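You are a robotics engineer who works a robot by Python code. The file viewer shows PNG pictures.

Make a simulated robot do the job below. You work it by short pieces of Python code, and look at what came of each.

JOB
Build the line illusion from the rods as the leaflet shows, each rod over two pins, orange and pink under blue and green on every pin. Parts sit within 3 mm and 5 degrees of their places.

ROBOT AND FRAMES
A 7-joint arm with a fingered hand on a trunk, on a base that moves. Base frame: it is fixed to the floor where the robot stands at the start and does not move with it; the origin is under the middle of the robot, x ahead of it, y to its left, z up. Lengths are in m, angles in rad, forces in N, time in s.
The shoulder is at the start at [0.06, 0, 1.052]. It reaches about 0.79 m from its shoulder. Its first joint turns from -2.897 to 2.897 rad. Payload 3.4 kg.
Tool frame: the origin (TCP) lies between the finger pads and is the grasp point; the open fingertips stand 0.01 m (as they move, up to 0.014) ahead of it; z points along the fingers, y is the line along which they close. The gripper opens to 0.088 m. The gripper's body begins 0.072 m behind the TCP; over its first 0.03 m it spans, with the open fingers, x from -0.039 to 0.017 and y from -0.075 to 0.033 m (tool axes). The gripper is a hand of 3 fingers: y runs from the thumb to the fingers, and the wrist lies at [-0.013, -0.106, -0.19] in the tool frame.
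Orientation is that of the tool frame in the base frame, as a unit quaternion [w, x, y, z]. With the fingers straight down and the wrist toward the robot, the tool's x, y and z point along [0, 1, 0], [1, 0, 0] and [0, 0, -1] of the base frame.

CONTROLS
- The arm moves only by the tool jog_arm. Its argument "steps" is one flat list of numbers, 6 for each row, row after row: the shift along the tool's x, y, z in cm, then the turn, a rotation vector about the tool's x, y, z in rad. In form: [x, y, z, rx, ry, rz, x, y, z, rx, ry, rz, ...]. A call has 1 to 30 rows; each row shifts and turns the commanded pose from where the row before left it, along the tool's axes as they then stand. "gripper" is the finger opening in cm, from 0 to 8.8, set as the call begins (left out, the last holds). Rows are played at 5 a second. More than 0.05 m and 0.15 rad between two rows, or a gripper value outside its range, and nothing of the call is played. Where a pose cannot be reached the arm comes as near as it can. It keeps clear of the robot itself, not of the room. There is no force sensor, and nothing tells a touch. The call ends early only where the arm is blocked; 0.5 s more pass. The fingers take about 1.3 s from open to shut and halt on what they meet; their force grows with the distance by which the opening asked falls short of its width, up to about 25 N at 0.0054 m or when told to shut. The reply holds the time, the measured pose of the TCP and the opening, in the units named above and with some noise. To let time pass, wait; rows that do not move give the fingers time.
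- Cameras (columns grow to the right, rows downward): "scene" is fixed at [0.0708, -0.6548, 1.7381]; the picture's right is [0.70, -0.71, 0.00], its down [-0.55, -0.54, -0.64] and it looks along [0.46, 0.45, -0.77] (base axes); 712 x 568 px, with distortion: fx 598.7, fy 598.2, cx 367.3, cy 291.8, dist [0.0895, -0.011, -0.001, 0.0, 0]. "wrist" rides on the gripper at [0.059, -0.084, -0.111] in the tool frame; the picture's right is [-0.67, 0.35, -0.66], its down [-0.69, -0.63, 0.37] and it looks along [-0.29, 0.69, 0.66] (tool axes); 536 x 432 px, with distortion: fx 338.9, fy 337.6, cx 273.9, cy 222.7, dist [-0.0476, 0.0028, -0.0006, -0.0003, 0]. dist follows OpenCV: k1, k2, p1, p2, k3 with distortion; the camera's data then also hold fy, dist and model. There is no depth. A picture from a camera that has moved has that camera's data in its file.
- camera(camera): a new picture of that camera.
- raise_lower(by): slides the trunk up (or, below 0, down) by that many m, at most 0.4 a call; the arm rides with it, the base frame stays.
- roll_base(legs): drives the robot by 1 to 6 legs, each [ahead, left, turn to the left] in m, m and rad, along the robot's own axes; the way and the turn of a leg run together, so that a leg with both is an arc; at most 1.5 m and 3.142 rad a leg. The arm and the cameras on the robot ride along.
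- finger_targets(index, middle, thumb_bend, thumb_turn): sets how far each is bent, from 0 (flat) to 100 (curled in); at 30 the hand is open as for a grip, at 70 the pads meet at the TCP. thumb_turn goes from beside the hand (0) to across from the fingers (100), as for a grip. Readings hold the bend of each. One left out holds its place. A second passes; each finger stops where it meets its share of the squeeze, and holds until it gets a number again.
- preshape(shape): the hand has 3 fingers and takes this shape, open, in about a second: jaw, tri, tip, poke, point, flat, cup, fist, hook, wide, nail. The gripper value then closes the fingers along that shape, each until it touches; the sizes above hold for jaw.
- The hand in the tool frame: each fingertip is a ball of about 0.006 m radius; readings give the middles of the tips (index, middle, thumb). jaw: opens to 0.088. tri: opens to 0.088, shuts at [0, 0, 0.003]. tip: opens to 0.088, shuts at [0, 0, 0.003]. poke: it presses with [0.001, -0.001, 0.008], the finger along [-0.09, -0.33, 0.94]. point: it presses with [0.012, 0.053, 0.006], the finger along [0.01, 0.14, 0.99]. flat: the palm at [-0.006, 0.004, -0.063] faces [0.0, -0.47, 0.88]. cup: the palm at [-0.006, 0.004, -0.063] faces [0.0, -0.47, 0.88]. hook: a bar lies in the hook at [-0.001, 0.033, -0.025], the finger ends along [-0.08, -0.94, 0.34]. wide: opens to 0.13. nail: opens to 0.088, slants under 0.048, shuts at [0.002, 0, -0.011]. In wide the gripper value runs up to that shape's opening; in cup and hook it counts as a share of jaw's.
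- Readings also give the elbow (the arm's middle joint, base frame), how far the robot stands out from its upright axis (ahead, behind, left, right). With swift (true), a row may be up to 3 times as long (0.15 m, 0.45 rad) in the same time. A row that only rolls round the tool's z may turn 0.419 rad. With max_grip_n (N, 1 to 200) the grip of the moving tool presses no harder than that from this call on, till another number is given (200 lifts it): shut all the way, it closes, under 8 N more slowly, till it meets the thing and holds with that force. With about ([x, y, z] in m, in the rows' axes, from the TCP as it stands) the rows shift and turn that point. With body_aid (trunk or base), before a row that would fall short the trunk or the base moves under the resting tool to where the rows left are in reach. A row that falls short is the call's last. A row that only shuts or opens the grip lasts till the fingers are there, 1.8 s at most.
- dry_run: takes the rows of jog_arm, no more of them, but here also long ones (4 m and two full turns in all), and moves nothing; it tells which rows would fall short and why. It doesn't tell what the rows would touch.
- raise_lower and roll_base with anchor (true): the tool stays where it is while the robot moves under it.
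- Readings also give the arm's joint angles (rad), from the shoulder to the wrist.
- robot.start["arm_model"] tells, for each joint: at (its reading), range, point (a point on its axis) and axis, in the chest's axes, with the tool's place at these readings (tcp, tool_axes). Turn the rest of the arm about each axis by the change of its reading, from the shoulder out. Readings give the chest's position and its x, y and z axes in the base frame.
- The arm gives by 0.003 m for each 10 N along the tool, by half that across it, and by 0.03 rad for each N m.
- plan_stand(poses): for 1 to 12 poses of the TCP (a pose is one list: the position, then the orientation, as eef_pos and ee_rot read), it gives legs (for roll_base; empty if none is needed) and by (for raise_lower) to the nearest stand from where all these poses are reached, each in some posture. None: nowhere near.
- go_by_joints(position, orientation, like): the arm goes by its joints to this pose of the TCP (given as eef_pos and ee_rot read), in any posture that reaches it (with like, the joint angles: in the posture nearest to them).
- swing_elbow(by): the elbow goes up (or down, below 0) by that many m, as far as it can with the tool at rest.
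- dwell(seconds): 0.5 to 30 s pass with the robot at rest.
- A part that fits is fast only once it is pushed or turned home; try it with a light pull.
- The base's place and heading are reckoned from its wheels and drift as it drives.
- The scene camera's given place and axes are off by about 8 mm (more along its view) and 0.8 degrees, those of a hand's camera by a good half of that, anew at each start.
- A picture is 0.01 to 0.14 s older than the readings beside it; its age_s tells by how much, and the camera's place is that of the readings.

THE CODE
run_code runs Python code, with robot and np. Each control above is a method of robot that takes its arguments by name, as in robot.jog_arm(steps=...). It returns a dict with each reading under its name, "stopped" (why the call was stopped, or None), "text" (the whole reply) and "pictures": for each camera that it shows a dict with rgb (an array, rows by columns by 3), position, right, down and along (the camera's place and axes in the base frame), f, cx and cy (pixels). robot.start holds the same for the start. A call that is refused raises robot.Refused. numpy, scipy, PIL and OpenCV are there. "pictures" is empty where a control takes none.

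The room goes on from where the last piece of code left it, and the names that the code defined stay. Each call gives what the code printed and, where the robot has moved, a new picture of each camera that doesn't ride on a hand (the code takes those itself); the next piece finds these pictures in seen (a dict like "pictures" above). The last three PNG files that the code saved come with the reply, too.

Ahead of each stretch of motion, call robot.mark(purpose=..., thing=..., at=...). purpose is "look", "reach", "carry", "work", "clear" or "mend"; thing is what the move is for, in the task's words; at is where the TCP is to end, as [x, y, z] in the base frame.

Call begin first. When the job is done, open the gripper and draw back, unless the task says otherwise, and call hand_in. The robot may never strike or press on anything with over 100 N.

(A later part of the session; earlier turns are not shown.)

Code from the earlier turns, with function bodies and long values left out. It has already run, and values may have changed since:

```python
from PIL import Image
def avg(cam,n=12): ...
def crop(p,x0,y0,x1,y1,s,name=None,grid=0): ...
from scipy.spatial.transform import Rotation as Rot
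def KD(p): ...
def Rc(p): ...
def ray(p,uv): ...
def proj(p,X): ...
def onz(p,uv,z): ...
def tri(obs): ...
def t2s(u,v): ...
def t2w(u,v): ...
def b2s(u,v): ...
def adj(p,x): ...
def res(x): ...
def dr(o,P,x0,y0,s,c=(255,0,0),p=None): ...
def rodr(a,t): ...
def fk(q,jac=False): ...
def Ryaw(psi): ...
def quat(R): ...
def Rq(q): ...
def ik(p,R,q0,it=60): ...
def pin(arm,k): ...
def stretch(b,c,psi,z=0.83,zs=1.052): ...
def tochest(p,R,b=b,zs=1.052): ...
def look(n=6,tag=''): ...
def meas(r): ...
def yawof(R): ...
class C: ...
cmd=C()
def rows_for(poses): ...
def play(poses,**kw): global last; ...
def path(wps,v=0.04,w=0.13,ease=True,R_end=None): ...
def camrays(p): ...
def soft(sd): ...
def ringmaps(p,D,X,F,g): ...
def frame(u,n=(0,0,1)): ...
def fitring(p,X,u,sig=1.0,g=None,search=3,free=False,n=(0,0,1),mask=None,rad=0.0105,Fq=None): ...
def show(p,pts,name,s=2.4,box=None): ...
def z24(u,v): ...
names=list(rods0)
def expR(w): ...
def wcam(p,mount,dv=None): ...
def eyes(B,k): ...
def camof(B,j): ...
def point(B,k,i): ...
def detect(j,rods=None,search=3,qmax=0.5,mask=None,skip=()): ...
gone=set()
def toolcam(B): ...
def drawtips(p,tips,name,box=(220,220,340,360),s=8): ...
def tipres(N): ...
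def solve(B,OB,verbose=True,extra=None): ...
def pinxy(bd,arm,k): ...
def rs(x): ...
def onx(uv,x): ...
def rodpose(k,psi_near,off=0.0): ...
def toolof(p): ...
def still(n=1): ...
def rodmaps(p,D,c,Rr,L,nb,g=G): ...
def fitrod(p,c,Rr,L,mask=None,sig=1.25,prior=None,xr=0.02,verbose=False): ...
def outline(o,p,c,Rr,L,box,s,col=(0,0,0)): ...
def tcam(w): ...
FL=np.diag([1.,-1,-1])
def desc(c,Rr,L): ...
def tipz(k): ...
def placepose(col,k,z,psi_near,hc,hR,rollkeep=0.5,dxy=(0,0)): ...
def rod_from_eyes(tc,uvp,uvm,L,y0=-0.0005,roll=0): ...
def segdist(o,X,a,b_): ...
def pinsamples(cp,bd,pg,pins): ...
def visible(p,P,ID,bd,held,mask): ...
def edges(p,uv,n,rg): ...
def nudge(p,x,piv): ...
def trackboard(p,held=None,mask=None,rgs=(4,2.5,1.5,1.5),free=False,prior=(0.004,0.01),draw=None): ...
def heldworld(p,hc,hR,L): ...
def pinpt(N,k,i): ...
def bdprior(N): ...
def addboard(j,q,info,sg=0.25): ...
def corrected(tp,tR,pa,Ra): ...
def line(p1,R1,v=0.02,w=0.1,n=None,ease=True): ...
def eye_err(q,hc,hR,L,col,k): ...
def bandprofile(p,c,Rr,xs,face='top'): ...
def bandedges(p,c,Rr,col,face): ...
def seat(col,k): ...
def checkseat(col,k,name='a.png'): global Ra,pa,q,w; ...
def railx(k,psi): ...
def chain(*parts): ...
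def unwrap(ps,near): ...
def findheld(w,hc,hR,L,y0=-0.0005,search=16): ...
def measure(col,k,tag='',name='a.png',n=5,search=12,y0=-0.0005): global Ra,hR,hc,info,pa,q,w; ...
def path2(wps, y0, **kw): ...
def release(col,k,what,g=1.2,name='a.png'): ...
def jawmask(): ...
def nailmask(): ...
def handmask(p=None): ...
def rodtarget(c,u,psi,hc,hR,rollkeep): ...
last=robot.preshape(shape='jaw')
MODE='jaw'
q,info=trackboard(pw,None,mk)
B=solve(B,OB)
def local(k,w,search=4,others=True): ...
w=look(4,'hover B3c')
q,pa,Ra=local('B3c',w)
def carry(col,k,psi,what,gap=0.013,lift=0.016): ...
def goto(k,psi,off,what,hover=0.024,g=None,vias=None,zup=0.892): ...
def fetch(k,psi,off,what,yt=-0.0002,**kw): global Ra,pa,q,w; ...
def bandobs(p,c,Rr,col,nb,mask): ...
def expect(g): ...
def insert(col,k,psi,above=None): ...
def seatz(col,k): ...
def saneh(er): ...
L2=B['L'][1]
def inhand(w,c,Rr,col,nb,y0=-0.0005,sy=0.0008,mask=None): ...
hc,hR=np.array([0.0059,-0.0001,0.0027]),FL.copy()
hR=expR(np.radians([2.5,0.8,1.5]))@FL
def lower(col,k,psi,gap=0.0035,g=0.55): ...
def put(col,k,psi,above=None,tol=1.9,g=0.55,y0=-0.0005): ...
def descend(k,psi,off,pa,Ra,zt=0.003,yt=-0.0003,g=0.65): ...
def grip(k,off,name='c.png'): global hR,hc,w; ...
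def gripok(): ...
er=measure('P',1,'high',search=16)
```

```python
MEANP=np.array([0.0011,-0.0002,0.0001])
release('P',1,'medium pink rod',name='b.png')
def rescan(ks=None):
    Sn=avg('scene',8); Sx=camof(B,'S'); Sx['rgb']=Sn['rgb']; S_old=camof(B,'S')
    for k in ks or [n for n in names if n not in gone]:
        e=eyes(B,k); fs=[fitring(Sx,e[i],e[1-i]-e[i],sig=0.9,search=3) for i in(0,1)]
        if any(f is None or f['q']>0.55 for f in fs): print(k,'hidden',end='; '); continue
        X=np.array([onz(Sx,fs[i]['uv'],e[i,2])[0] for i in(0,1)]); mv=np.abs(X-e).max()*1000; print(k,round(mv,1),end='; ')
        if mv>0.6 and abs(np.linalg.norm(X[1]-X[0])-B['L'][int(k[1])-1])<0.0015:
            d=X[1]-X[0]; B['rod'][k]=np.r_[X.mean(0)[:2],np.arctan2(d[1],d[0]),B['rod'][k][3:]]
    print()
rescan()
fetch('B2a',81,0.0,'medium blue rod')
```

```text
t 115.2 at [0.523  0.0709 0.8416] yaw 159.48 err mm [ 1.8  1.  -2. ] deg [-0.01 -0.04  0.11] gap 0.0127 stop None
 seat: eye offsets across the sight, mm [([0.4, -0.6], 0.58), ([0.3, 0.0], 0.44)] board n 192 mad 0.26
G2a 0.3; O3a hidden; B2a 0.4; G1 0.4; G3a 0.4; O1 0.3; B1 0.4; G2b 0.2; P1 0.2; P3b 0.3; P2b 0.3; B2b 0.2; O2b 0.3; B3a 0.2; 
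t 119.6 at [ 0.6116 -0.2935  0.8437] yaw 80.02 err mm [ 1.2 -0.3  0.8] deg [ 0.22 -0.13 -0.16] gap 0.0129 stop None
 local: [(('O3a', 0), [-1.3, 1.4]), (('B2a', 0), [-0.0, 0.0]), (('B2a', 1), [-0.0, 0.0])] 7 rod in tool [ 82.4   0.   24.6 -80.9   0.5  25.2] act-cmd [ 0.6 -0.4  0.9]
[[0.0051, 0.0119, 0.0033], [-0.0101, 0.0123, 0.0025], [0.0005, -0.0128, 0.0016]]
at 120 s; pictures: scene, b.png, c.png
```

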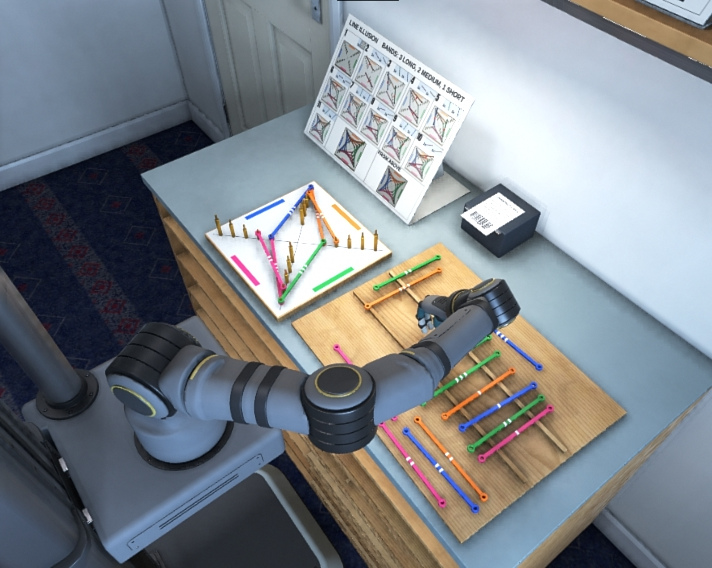

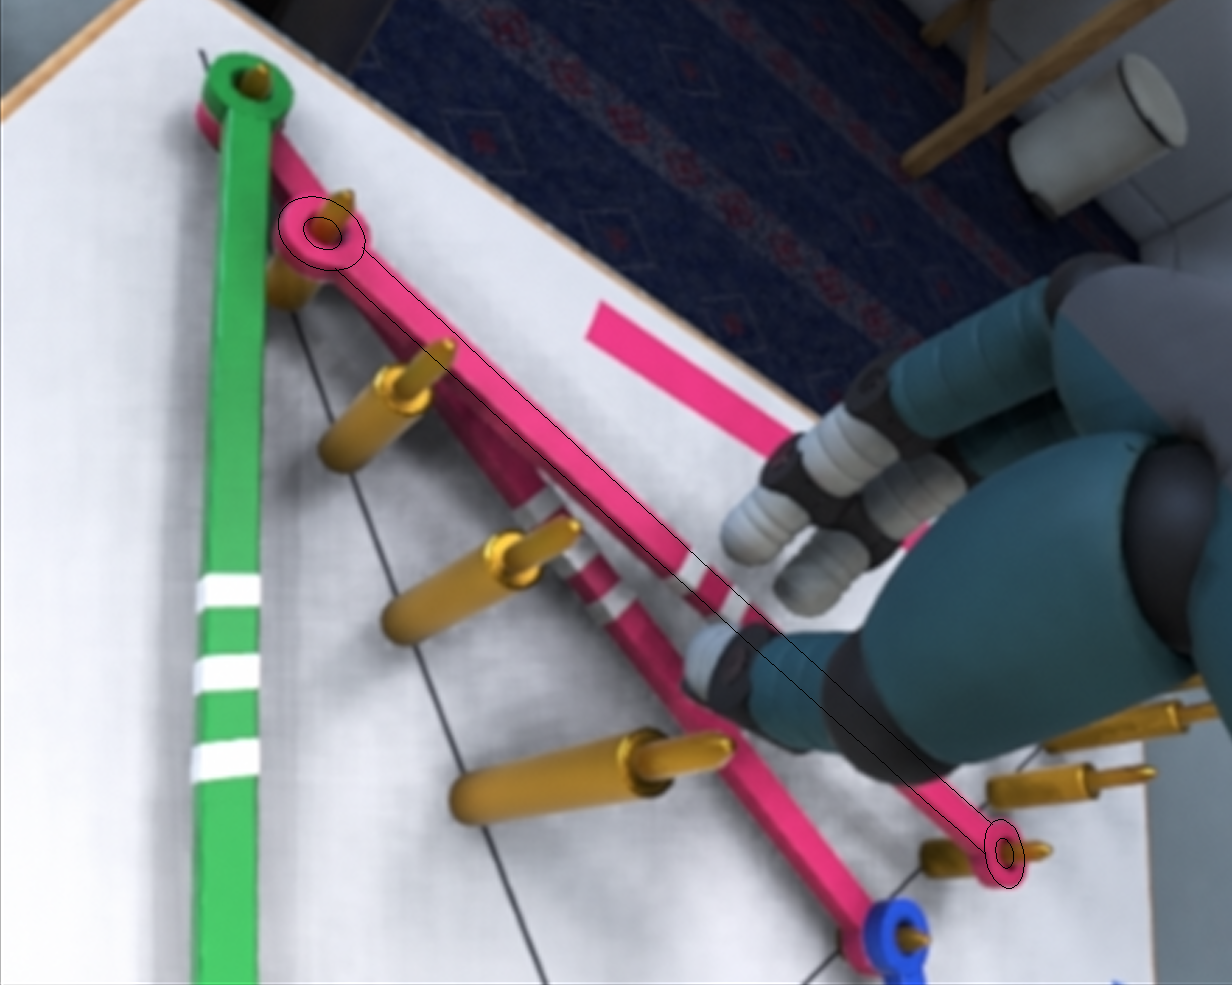

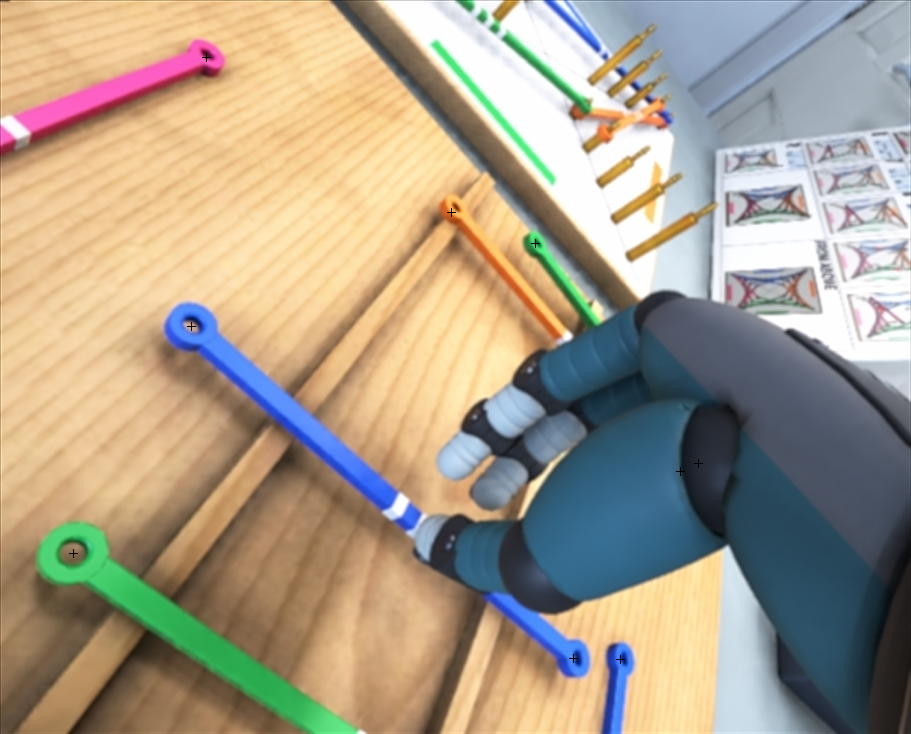

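```python
descend('B2a',81,0.0,pa,Ra); grip('B2a',0.0); gripok()
carry('B',1,97,'medium blue rod',gap=0.013); er=measure('B',1,'high',search=16); saneh(er)
print(put('B',1,97))
```

```text
t 120.8 at [ 0.6108 -0.2931  0.8208] yaw 80.02 err mm [ 1.1 -0.5 -0.5] deg [ 0.22 -0.13 -0.3 ] gap 0.0129 stop None
t 121.9 at [ 0.6108 -0.2931  0.8208] yaw 80.02 err mm [ 1.1 -0.5 -0.5] deg [ 0.22 -0.13 -0.3 ] gap 0.003 stop None
 grip: c [-0.5 -1.4  1.3] roll/pitch/yaw [ 0.41  1.11 -0.18] ends [-82.1  -1.1   2.9  81.1  -1.6  -0.3] {'q': [0.18, 0.2], 'bands': 1, 'res': [0.9, -1.1, -0.2], 'uv': [369.4, 388.8, 132.2, 169.3]} [[0.0053, 0.0061, 0.0035], [-0.0088, 0.0057, 0.0028], [0.0002, -0.008, 0.0024]]
t 126.2 at [0.6343 0.1531 0.8621] yaw 96.65 err mm [ 3.2  1.7 -1.6] deg [-0.03 -0.17 -0.03] gap 0.003 stop None
 hand: c [-0.3 -1.8  1.1] roll/pitch/yaw [-7.11  4.45 -0.93] ends [-81.7  -0.1   7.3  81.1  -3.5  -5.1] {'q': [0.42, 0.34], 'bands': 1, 'res': [-1.9, -1.6, 0.7], 'uv': [362.5, 387.0, 133.8, 165.9]}
 board: n 159 mad 0.24 x [ 1.41  0.44  0.03  0.15  0.05 -0.02] sd [0.05 0.05 0.09 0.07 0.06 0.04] A1A2A3A4D0D1D2D3D4
 eye - tip (mm; z = gap): [[1.64, 1.93, 6.98], [2.19, -0.54, 15.87]]  act-cmd [ 2.1  1.1 -1.8] [ 0.04 -0.15 -0.15]
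Traceback (most recent call last):
  File "code63", line 3, in <module>
    carry('B',1,97,'medium blue rod',gap=0.013); er=measure('B',1,'high',search=16); saneh(er)
                                                                                     ~~~~~^^^^
  File "code54", line 11, in saneh
    e=np.degrees(Rot.from_matrix(hR@FL).as_rotvec()); assert np.abs(er[:,:2]).max()<7 and abs(e[0])<12 and abs(e[1])<4 and info['mad']<0.4,'odd measure'
                                                             ^^^^^^^^^^^^^^^^^^^^^^^^^^^^^^^^^^^^^^^^^^^^^^^^^^^^^^^^^^^^^^^^^^^^^^^^^^^^^
AssertionError: odd measure
at 126 s; pictures: scene, c.png, a.png
```

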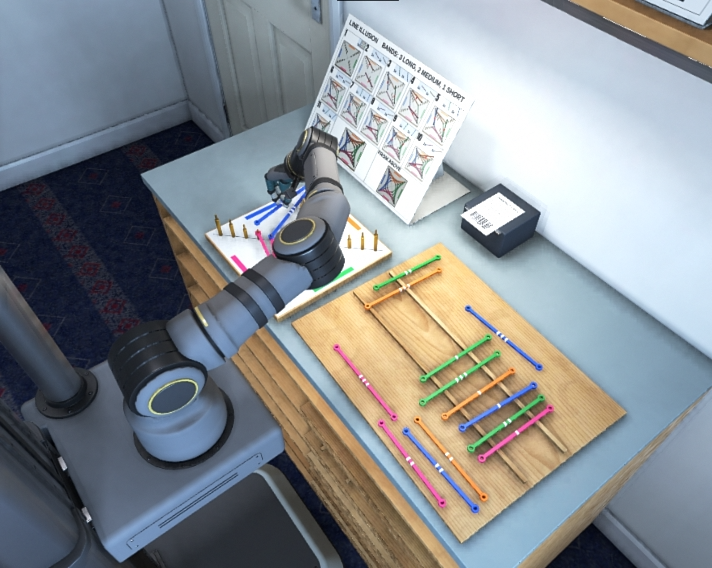

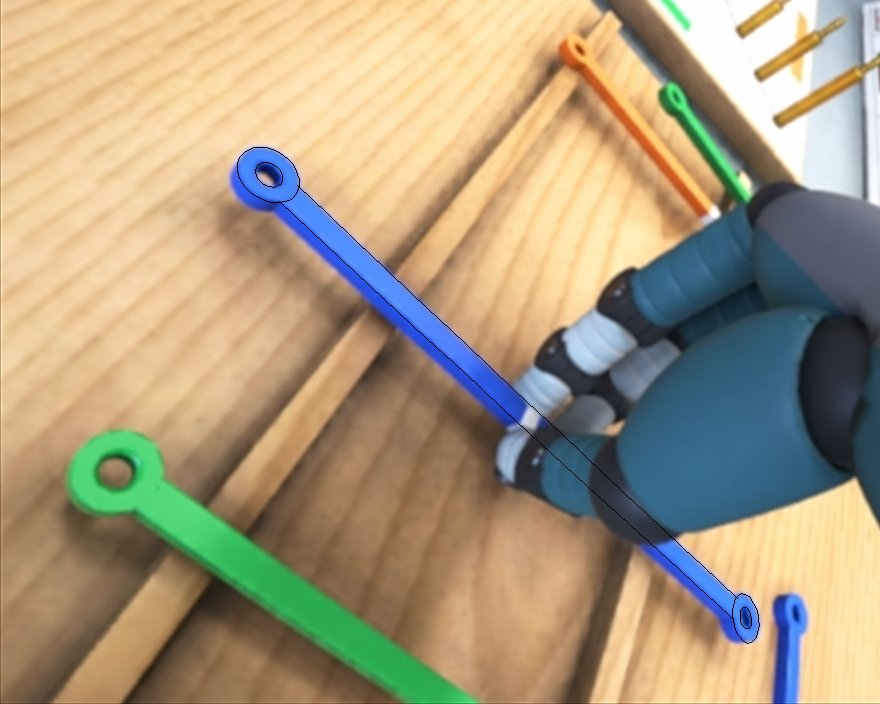

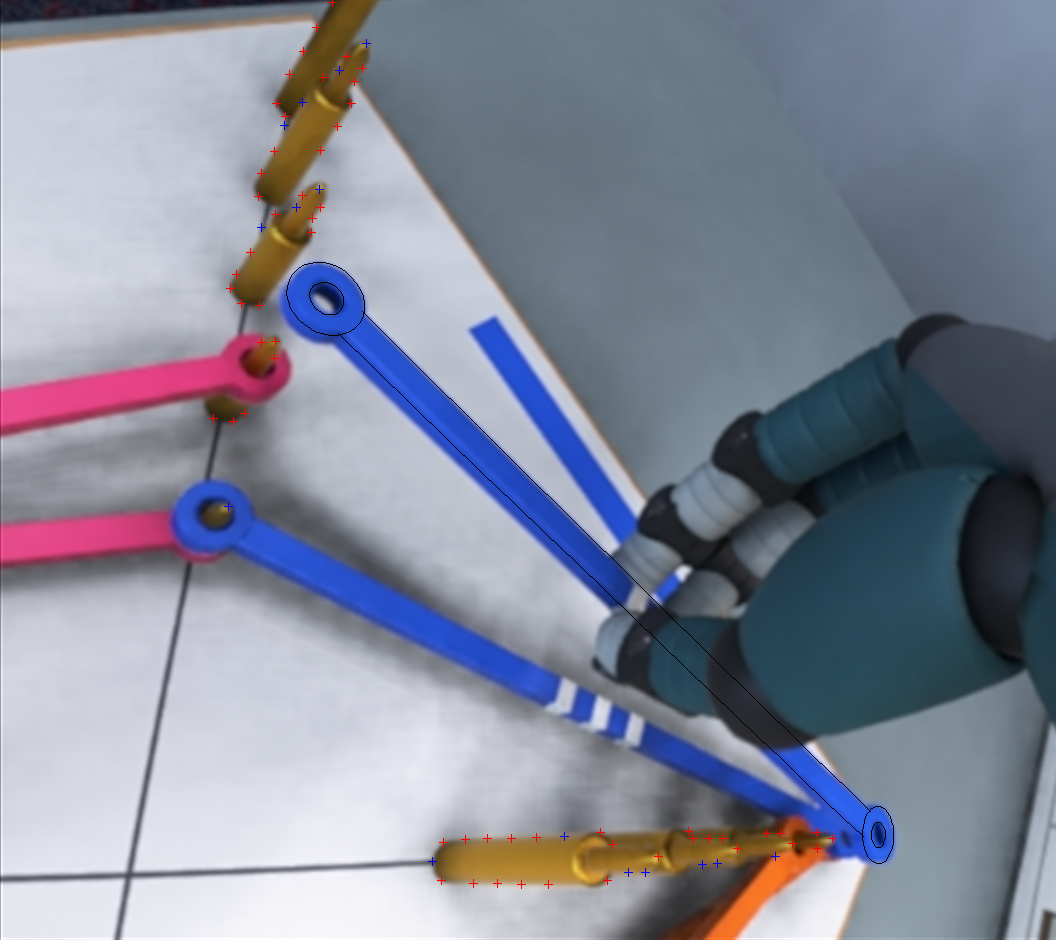

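```python
print(last['fingertips'])
box=(300,330,400,420); o1=crop(w,*box,8); o2=o1.copy(); outline(o2,tcam(w),hc,hR,L2,box,8,(255,255,0)); Image.fromarray(np.vstack([o1,o2])).save('a.png')
def scenecheck(L,name=None,box=(235,165,325,245)):
    Sn=avg('scene',10); Sx=camof(B,'S'); Sx['rgb']=Sn['rgb']; e=heldworld(q,hc,hR,L)
    for i in(0,1):
        f=fitring(Sx,e[i],e[1-i]-e[i],sig=0.9,search=2); print('  scene eye',i,(f['s']*f['m']*1000).round(1),round(f['q'],2))
    if name:
        o=crop(Sx,*box,12); outline(o,Sx,e.mean(0),frame(e[1]-e[0]),L,box,12,(255,255,0)); Image.fromarray(o).save(name)
scenecheck(L2,'b.png')
```

```text
[[0.0061, 0.0048, 0.003], [-0.0097, 0.0052, 0.0028], [0.0002, -0.008, 0.0024]]
  scene eye 0 [0.9 0.1] 0.61
  scene eye 1 [-0.2  0.4] 0.2
at 126 s; pictures: a.png, b.png
```

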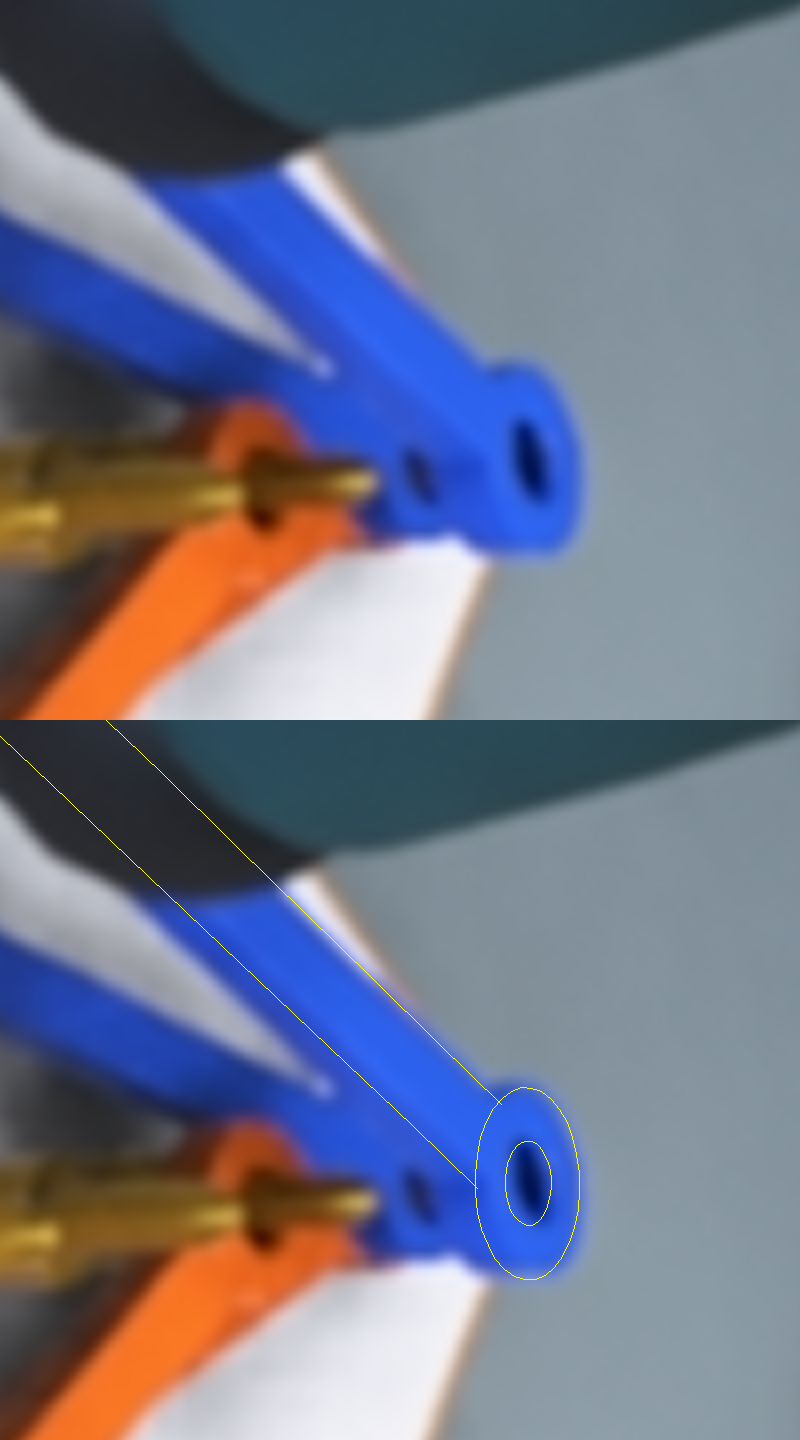

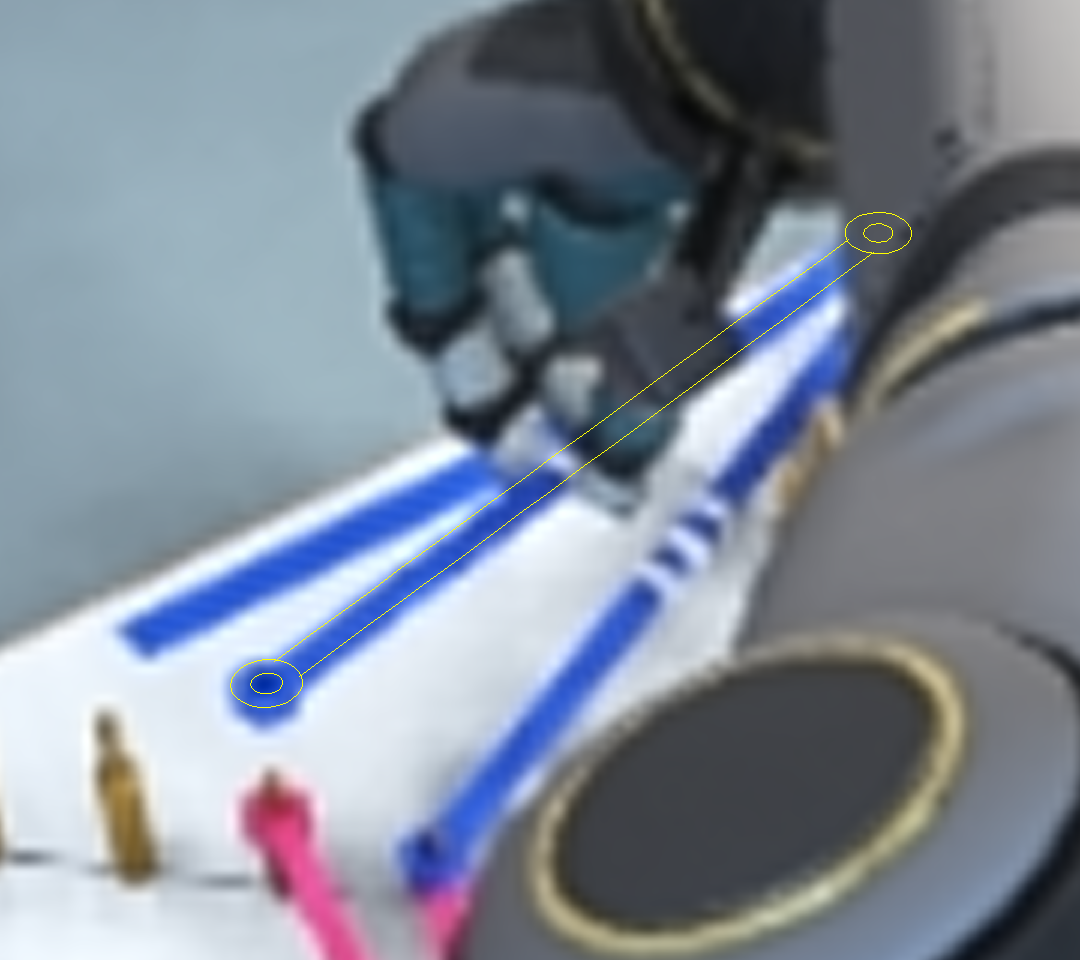

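```python
def yfing():
    t=np.array(last['fingertips']); f=(t[0,1]*0.64+t[1,1]*0.36) if MODE=='jaw' else t[0,1]
    return 0.7*((f+t[2,1])/2)+0.3*(-0.0005)
print(yfing())
lower('B',1,97); er=measure('B',1,'low',search=12,y0=yfing()); scenecheck(L2); print(last['fingertips'])
```

```text
-0.0012196000000000002
t 127.6 at [0.6318 0.151  0.8553] yaw 95.95 err mm [ 2.2 -0.3  0.5] deg [ 0.21 -0.25  0.17] gap 0.0034 stop None
 hand: c [-0.4 -1.7  1. ] roll/pitch/yaw [-2.93  2.59  1.94] ends [-82.   -4.3   4.8  81.1   1.   -2.7] {'q': [0.33, 0.37], 'bands': 1, 'res': [-1.9, -1.2, 0.6], 'uv': [365.4, 394.4, 138.8, 163.0]}
 board: n 156 mad 0.24 x [ 1.89  0.35  0.65  0.3   0.07 -0.01] sd [0.04 0.04 0.08 0.08 0.06 0.04] A1A2A3A4D0D1D2D3D4
 eye - tip (mm; z = gap): [[0.71, -3.15, 6.58], [0.07, 4.44, 0.73]]  act-cmd [ 1.9  1.  -0.8] [ 0.49 -0.17  0.17]
  scene eye 0 [ 2.2 -0.1] 0.6
  scene eye 1 [0.3 0.1] 0.31
[[0.0058, 0.0064, 0.0028], [-0.0095, 0.0069, 0.0034], [0.0002, -0.008, 0.0024]]
at 128 s; pictures: scene, a.png
```

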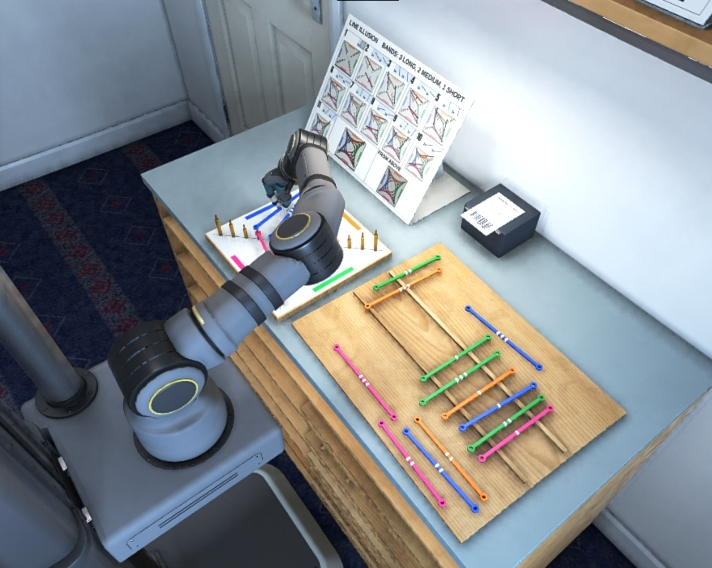

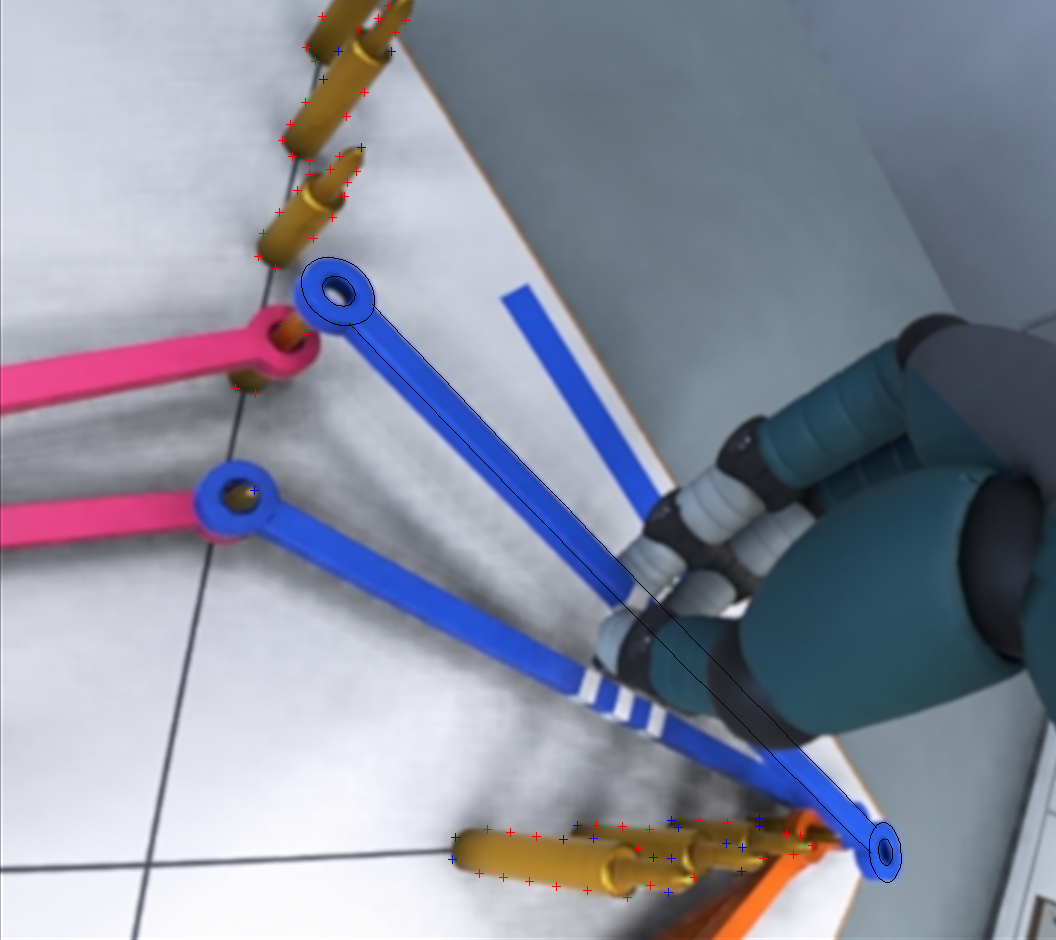

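```python
def put(col,k,psi,above=None,tol=1.9,g=0.55):
    lower(col,k,psi,g=g); er=measure(col,k,'low',search=12,name='b.png',y0=yfing()); print(last['fingertips'])
    if np.linalg.norm(er[:,:2],axis=1).max()>tol or info['mad']>0.4 or abs(er[0,2]-er[1,2])>3:
        print('OFF - not inserting'); return False
    insert(col,k,psi,above); er=measure(col,k,'in',search=8,y0=yfing())
    return er[:,2].max()<-3.5 and np.linalg.norm(er[:,:2],axis=1).max()<2
print(put('B',1,97,g=0.8))
```

```text
t 128.4 at [0.6315 0.1501 0.8533] yaw 98.56 err mm [ 2.2 -0.8 -1.2] deg [-0.15  0.11 -0.06] gap 0.0034 stop None
 hand: c [-0.6 -1.5  1.1] roll/pitch/yaw [-2.92  2.01  2.84] ends [-82.   -5.5   4.1  80.9   2.5  -1.9] {'q': [0.38, 0.44], 'bands': 1, 'res': [-1.8, -1.0, 0.6], 'uv': [366.2, 396.5, 140.5, 162.5]}
 board: n 131 mad 0.20 x [ 0.14 -0.67  0.72  0.2   0.07 -0.09] sd [0.05 0.05 0.1  0.08 0.07 0.04] A2A3A4D0D1D2D3D4
 eye - tip (mm; z = gap): [[-0.51, -2.49, 2.69], [-0.86, 0.58, 1.81]]  act-cmd [ 1.  -0.4 -1.8] [ 0.04  0.1  -0.06]
[[0.0029, 0.0062, 0.0027], [-0.0095, 0.0069, 0.0034], [0.0002, -0.008, 0.0024]]
OFF - not inserting
False
at 128 s; pictures: scene, b.png
```

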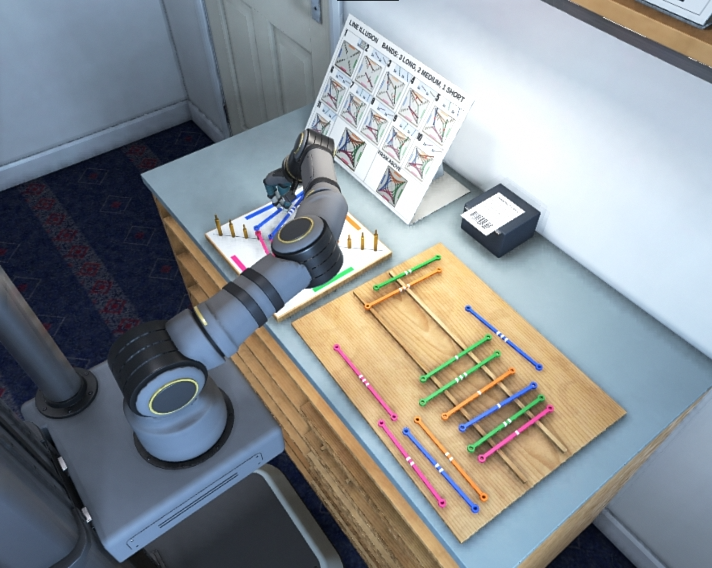

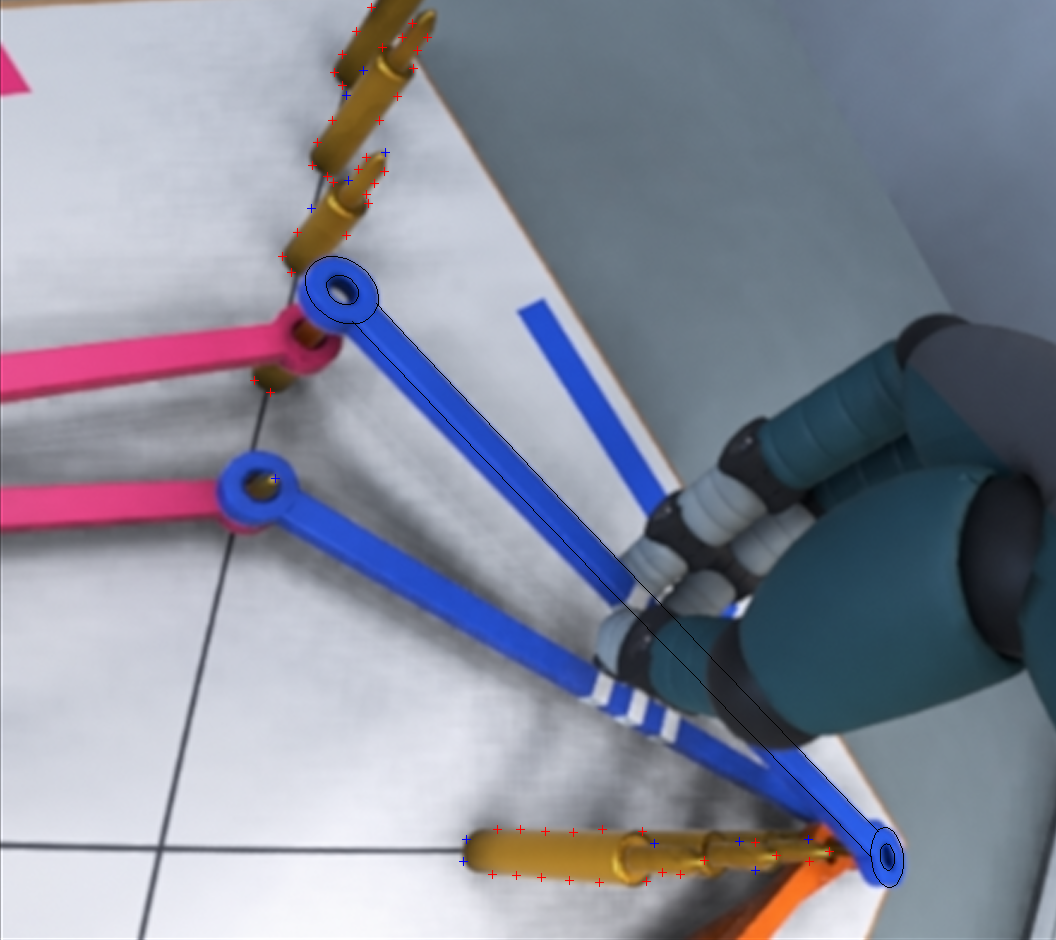

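```python
print(put('B',1,97,g=0.7))
```

```text
t 129.1 at [0.6323 0.1498 0.8543] yaw 99.62 err mm [ 2.4 -2.  -0.9] deg [-0.03  0.25 -0.12] gap 0.0034 stop None
 hand: c [-0.6 -1.6  1.1] roll/pitch/yaw [-7.87  2.13  2.73] ends [-82.1  -5.2   4.4  80.9   2.1  -2.2] {'q': [0.39, 0.44], 'bands': 1, 'res': [-2.5, -1.1, 0.5], 'uv': [365.8, 396.1, 140.3, 162.6]}
 board: n 131 mad 0.20 x [ 0.4  -0.27  0.44  0.02  0.17 -0.08] sd [0.06 0.06 0.1  0.09 0.07 0.05] A2A3A4D0D1D2D3D4
 eye - tip (mm; z = gap): [[0.4, 0.01, 3.16], [0.42, -0.27, 4.19]]  act-cmd [ 1.4 -0.4 -1.1] [-0.03  0.19 -0.18]
[[0.0029, 0.0062, 0.0027], [-0.0095, 0.0069, 0.0034], [0.0002, -0.008, 0.0024]]
t 130.1 at [0.6306 0.152  0.8443] yaw 99.62 err mm [ 1.   0.2 -0.2] deg [-0.14  0.24 -0.07] gap 0.0026 stop None
 hand: c [-0.8 -1.6  1.1] roll/pitch/yaw [-8.91  2.19  2.58] ends [-82.3  -5.    4.5  80.7   1.8  -2.3] {'q': [0.55, 0.49], 'bands': 1, 'res': [-1.9, -1.1, 0.6], 'uv': [365.9, 395.9, 140.3, 163.2]}
 board: n 118 mad 0.22 x [ 0.72  1.47 -0.46  0.13  0.02 -0.  ] sd [0.05 0.06 0.09 0.08 0.05 0.05] A0A2A3A4D0D1D2D3D4
 eye - tip (mm; z = gap): [[-0.27, 0.19, -7.1], [-0.16, -0.81, -6.08]]  act-cmd [ 0.8 -0.6 -0.7] [ 0.03  0.12 -0.05]
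True
at 130 s; pictures: scene, b.png, a.png
```

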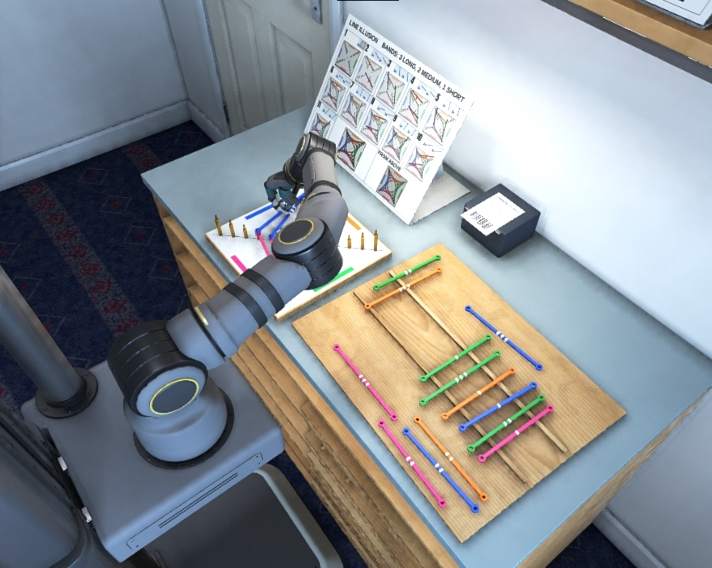

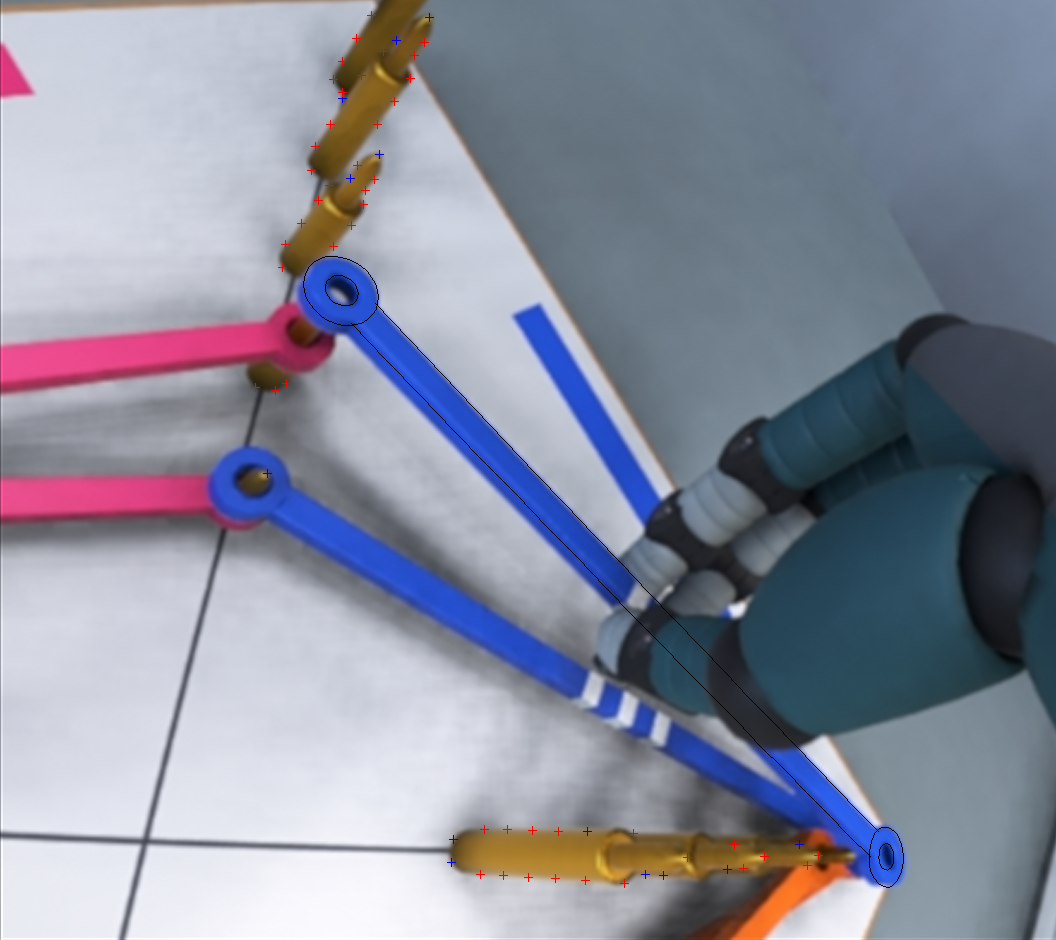

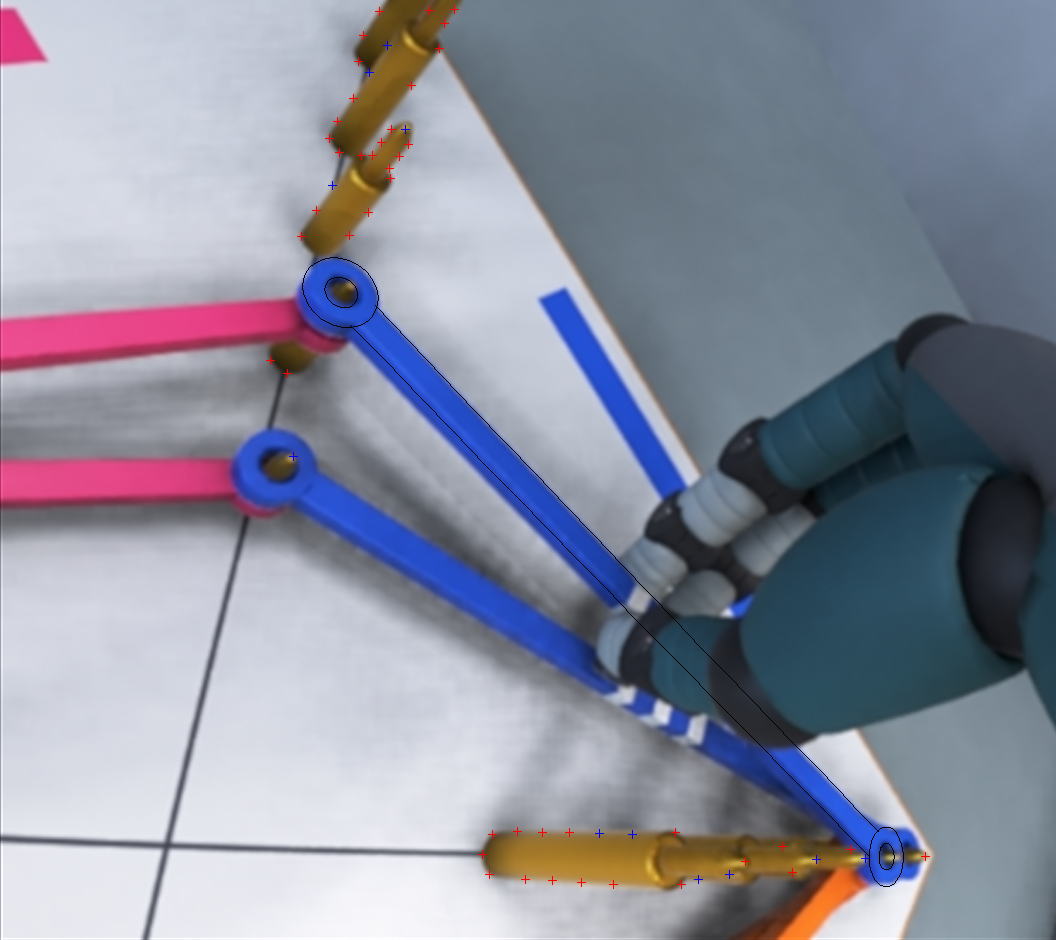

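```python
release('B',1,'medium blue rod',name='b.png')
print(eyes(B,'G2a'),eyes(B,'O3a'))
fetch('G2a',81,0.008,'medium green rod',hover=0.028,vias=[((0.69,-0.02,0.915),88),((0.714,-0.14,0.895),81)])
```

```text
t 131.4 at [0.6316 0.151  0.845 ] yaw 99.62 err mm [ 2.  -0.8  0.5] deg [-0.03  0.25 -0.06] gap 0.0115 stop None
 seat: eye offsets across the sight, mm [([0.3, 0.0], 0.57), ([0.9, -0.0], 0.62)] board n 128 mad 0.22
[[ 0.6284 -0.1358  0.8236]
 [ 0.7888 -0.1632  0.8114]] [[ 0.584  -0.1579  0.819 ]
 [ 0.7583 -0.1892  0.8188]]
t 134.7 at [ 0.7182 -0.1512  0.8443] yaw 80.60 err mm [ 1.7 -0.4 -0.6] deg [ 0.1  -0.12  0.29] gap 0.0117 stop None
 local: [(('G2a', 0), [-0.1, 0.0]), (('G2a', 1), [-0.1, 0.2]), (('O3a', 1), [1.7, -4.7])] 3 rod in tool [ 91.1   1.5  20.9 -71.7   0.8  33.5] act-cmd [ 1.4 -1.4 -0.2]
[[0.0048, 0.0104, 0.0025], [-0.0093, 0.0114, 0.0026], [-0.0002, -0.0119, 0.0018]]
at 135 s; pictures: scene, b.png, c.png
```

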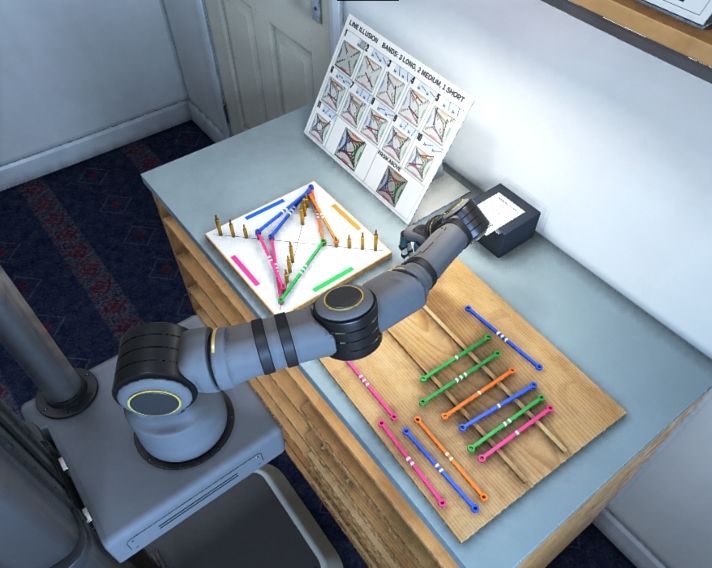

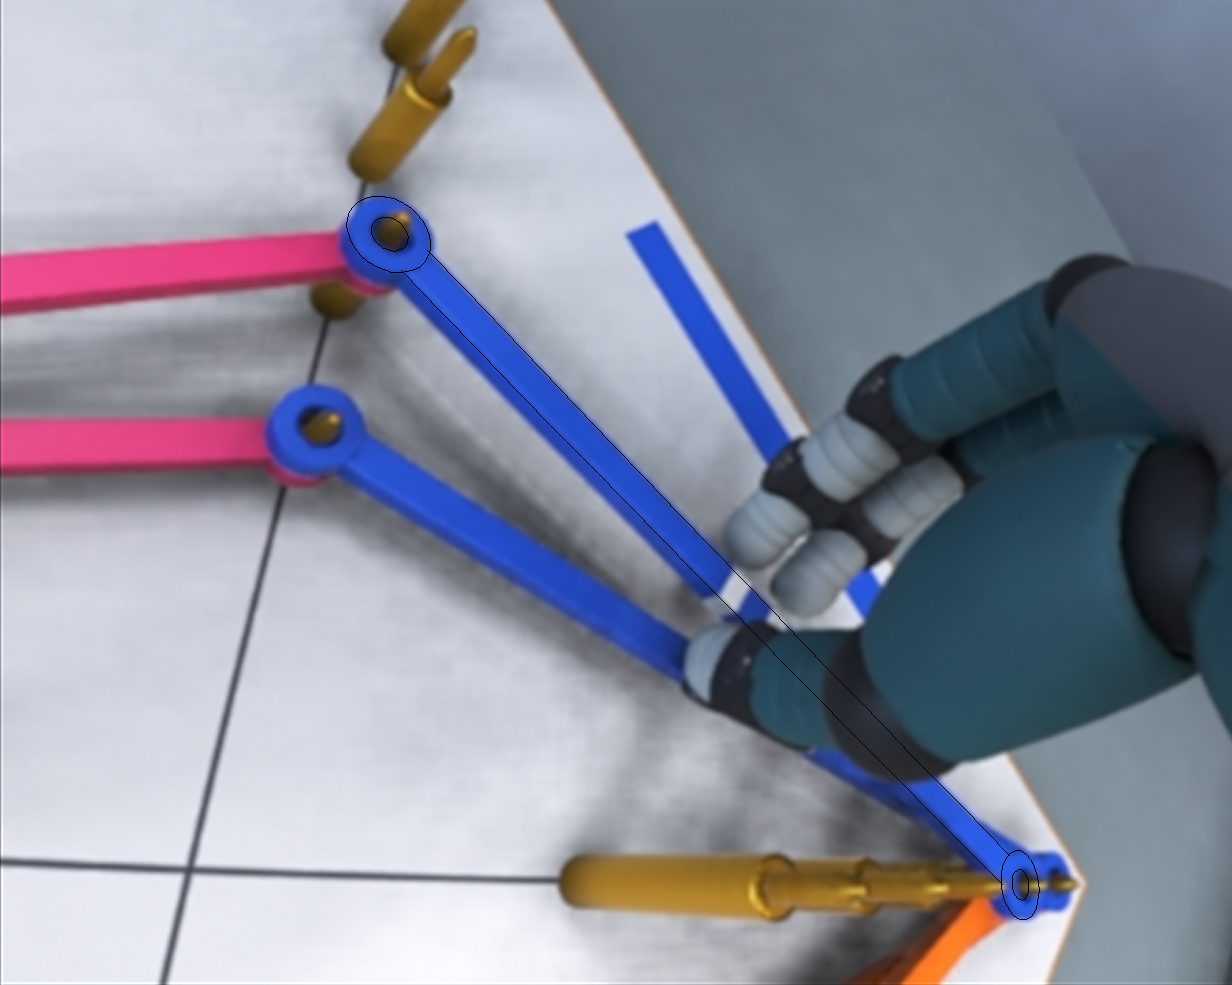

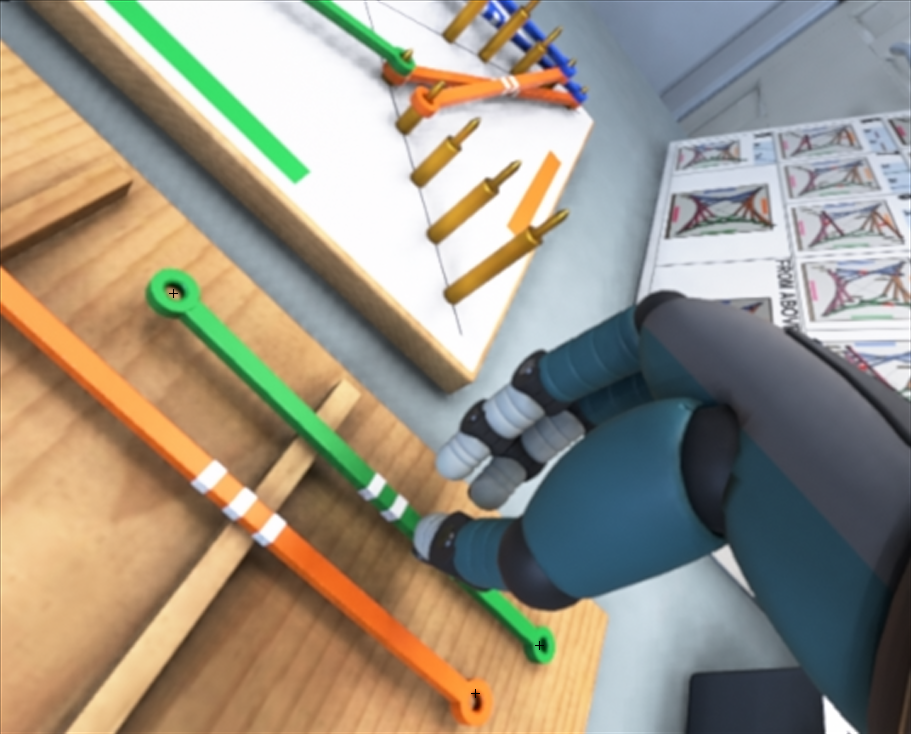

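```python
def descend(k,psi,off,pa,Ra,zt=0.003,yt=-0.0003,g=0.65):
    c,ps=rodpose(k,psi,off); e=eyes(B,k); u=e[1]-e[0]; u*=np.sign(u@Ryaw(ps)[:,0]); R=frame(u,(0,0,-1))
    tp=c-R@[0,yt,zt]; dp,dr_=expect(g)
    cp_=tp-dp; cR_=expR([0,0,-dr_[2]])@R; d=cp_-cmd.p; p0=cmd.p.copy()
    play([(p0+d*[0.8,0.8,0.4],cR_),(p0+d*[1,1,0.82],cR_),(cp_,cR_)])
descend('G2a',81,0.008,pa,Ra,zt=0.0034); grip('G2a',0.008); gripok()
carry('G',1,97,'medium green rod',gap=0.013,lift=0.03); er=measure('G',1,'high',search=16,y0=yfing()); print(last['fingertips'])
```

```text
t 135.8 at [ 0.7178 -0.1504  0.8187] yaw 79.89 err mm [ 2.4 -0.8 -1.7] deg [-0.05 -0.15 -0.29] gap 0.0117 stop None
t 136.9 at [ 0.7173 -0.1502  0.82  ] yaw 79.90 err mm [ 1.9 -0.6 -0.4] deg [-0.06 -0.26 -0.28] gap 0.0025 stop None
 grip: c [ 8.6 -1.1  2.4] roll/pitch/yaw [ 2.73  0.42 -0.67] ends [-73.   -0.1   3.   90.2  -2.    1.8] {'q': [0.16, 0.16], 'bands': 3, 'res': [-1.0, -0.6, 0.2, 0.7, -0.8], 'uv': [359.6, 378.2, 111.8, 155.8]} [[0.0056, 0.0061, 0.0034], [-0.009, 0.007, 0.003], [-0.0005, -0.0069, 0.0019]]
t 139.8 at [0.5823 0.0002 0.8654] yaw 96.20 err mm [1.2 0.4 0.5] deg [-0.12 -0.12 -0.01] gap 0.0011 stop None
 hand: c [ 7.9 -1.2  2.5] roll/pitch/yaw [-1.53  1.28 -0.83] ends [-73.7  -0.    4.3  89.5  -2.4   0.7] {'q': [0.15, 0.33], 'bands': 3, 'res': [-0.9, -0.8, 0.8, 0.3, -0.6], 'uv': [358.4, 378.9, 113.4, 156.3]}
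 board: n 214 mad 0.19 x [ 0.64  0.57 -0.21 -0.12  0.08 -0.07] sd [0.04 0.07 0.12 0.05 0.06 0.02] B1C0C1C2C3C4D0D1D2D3D4
 eye - tip (mm; z = gap): [[1.4, 0.46, 12.26], [1.46, -0.07, 14.23]]  act-cmd [0.7 0.3 0.4] [-0.16 -0.16 -0.02]
[[0.0046, 0.0065, 0.0029], [-0.009, 0.007, 0.003], [-0.0014, -0.0076, 0.0034]]
at 140 s; pictures: scene, c.png, a.png
```

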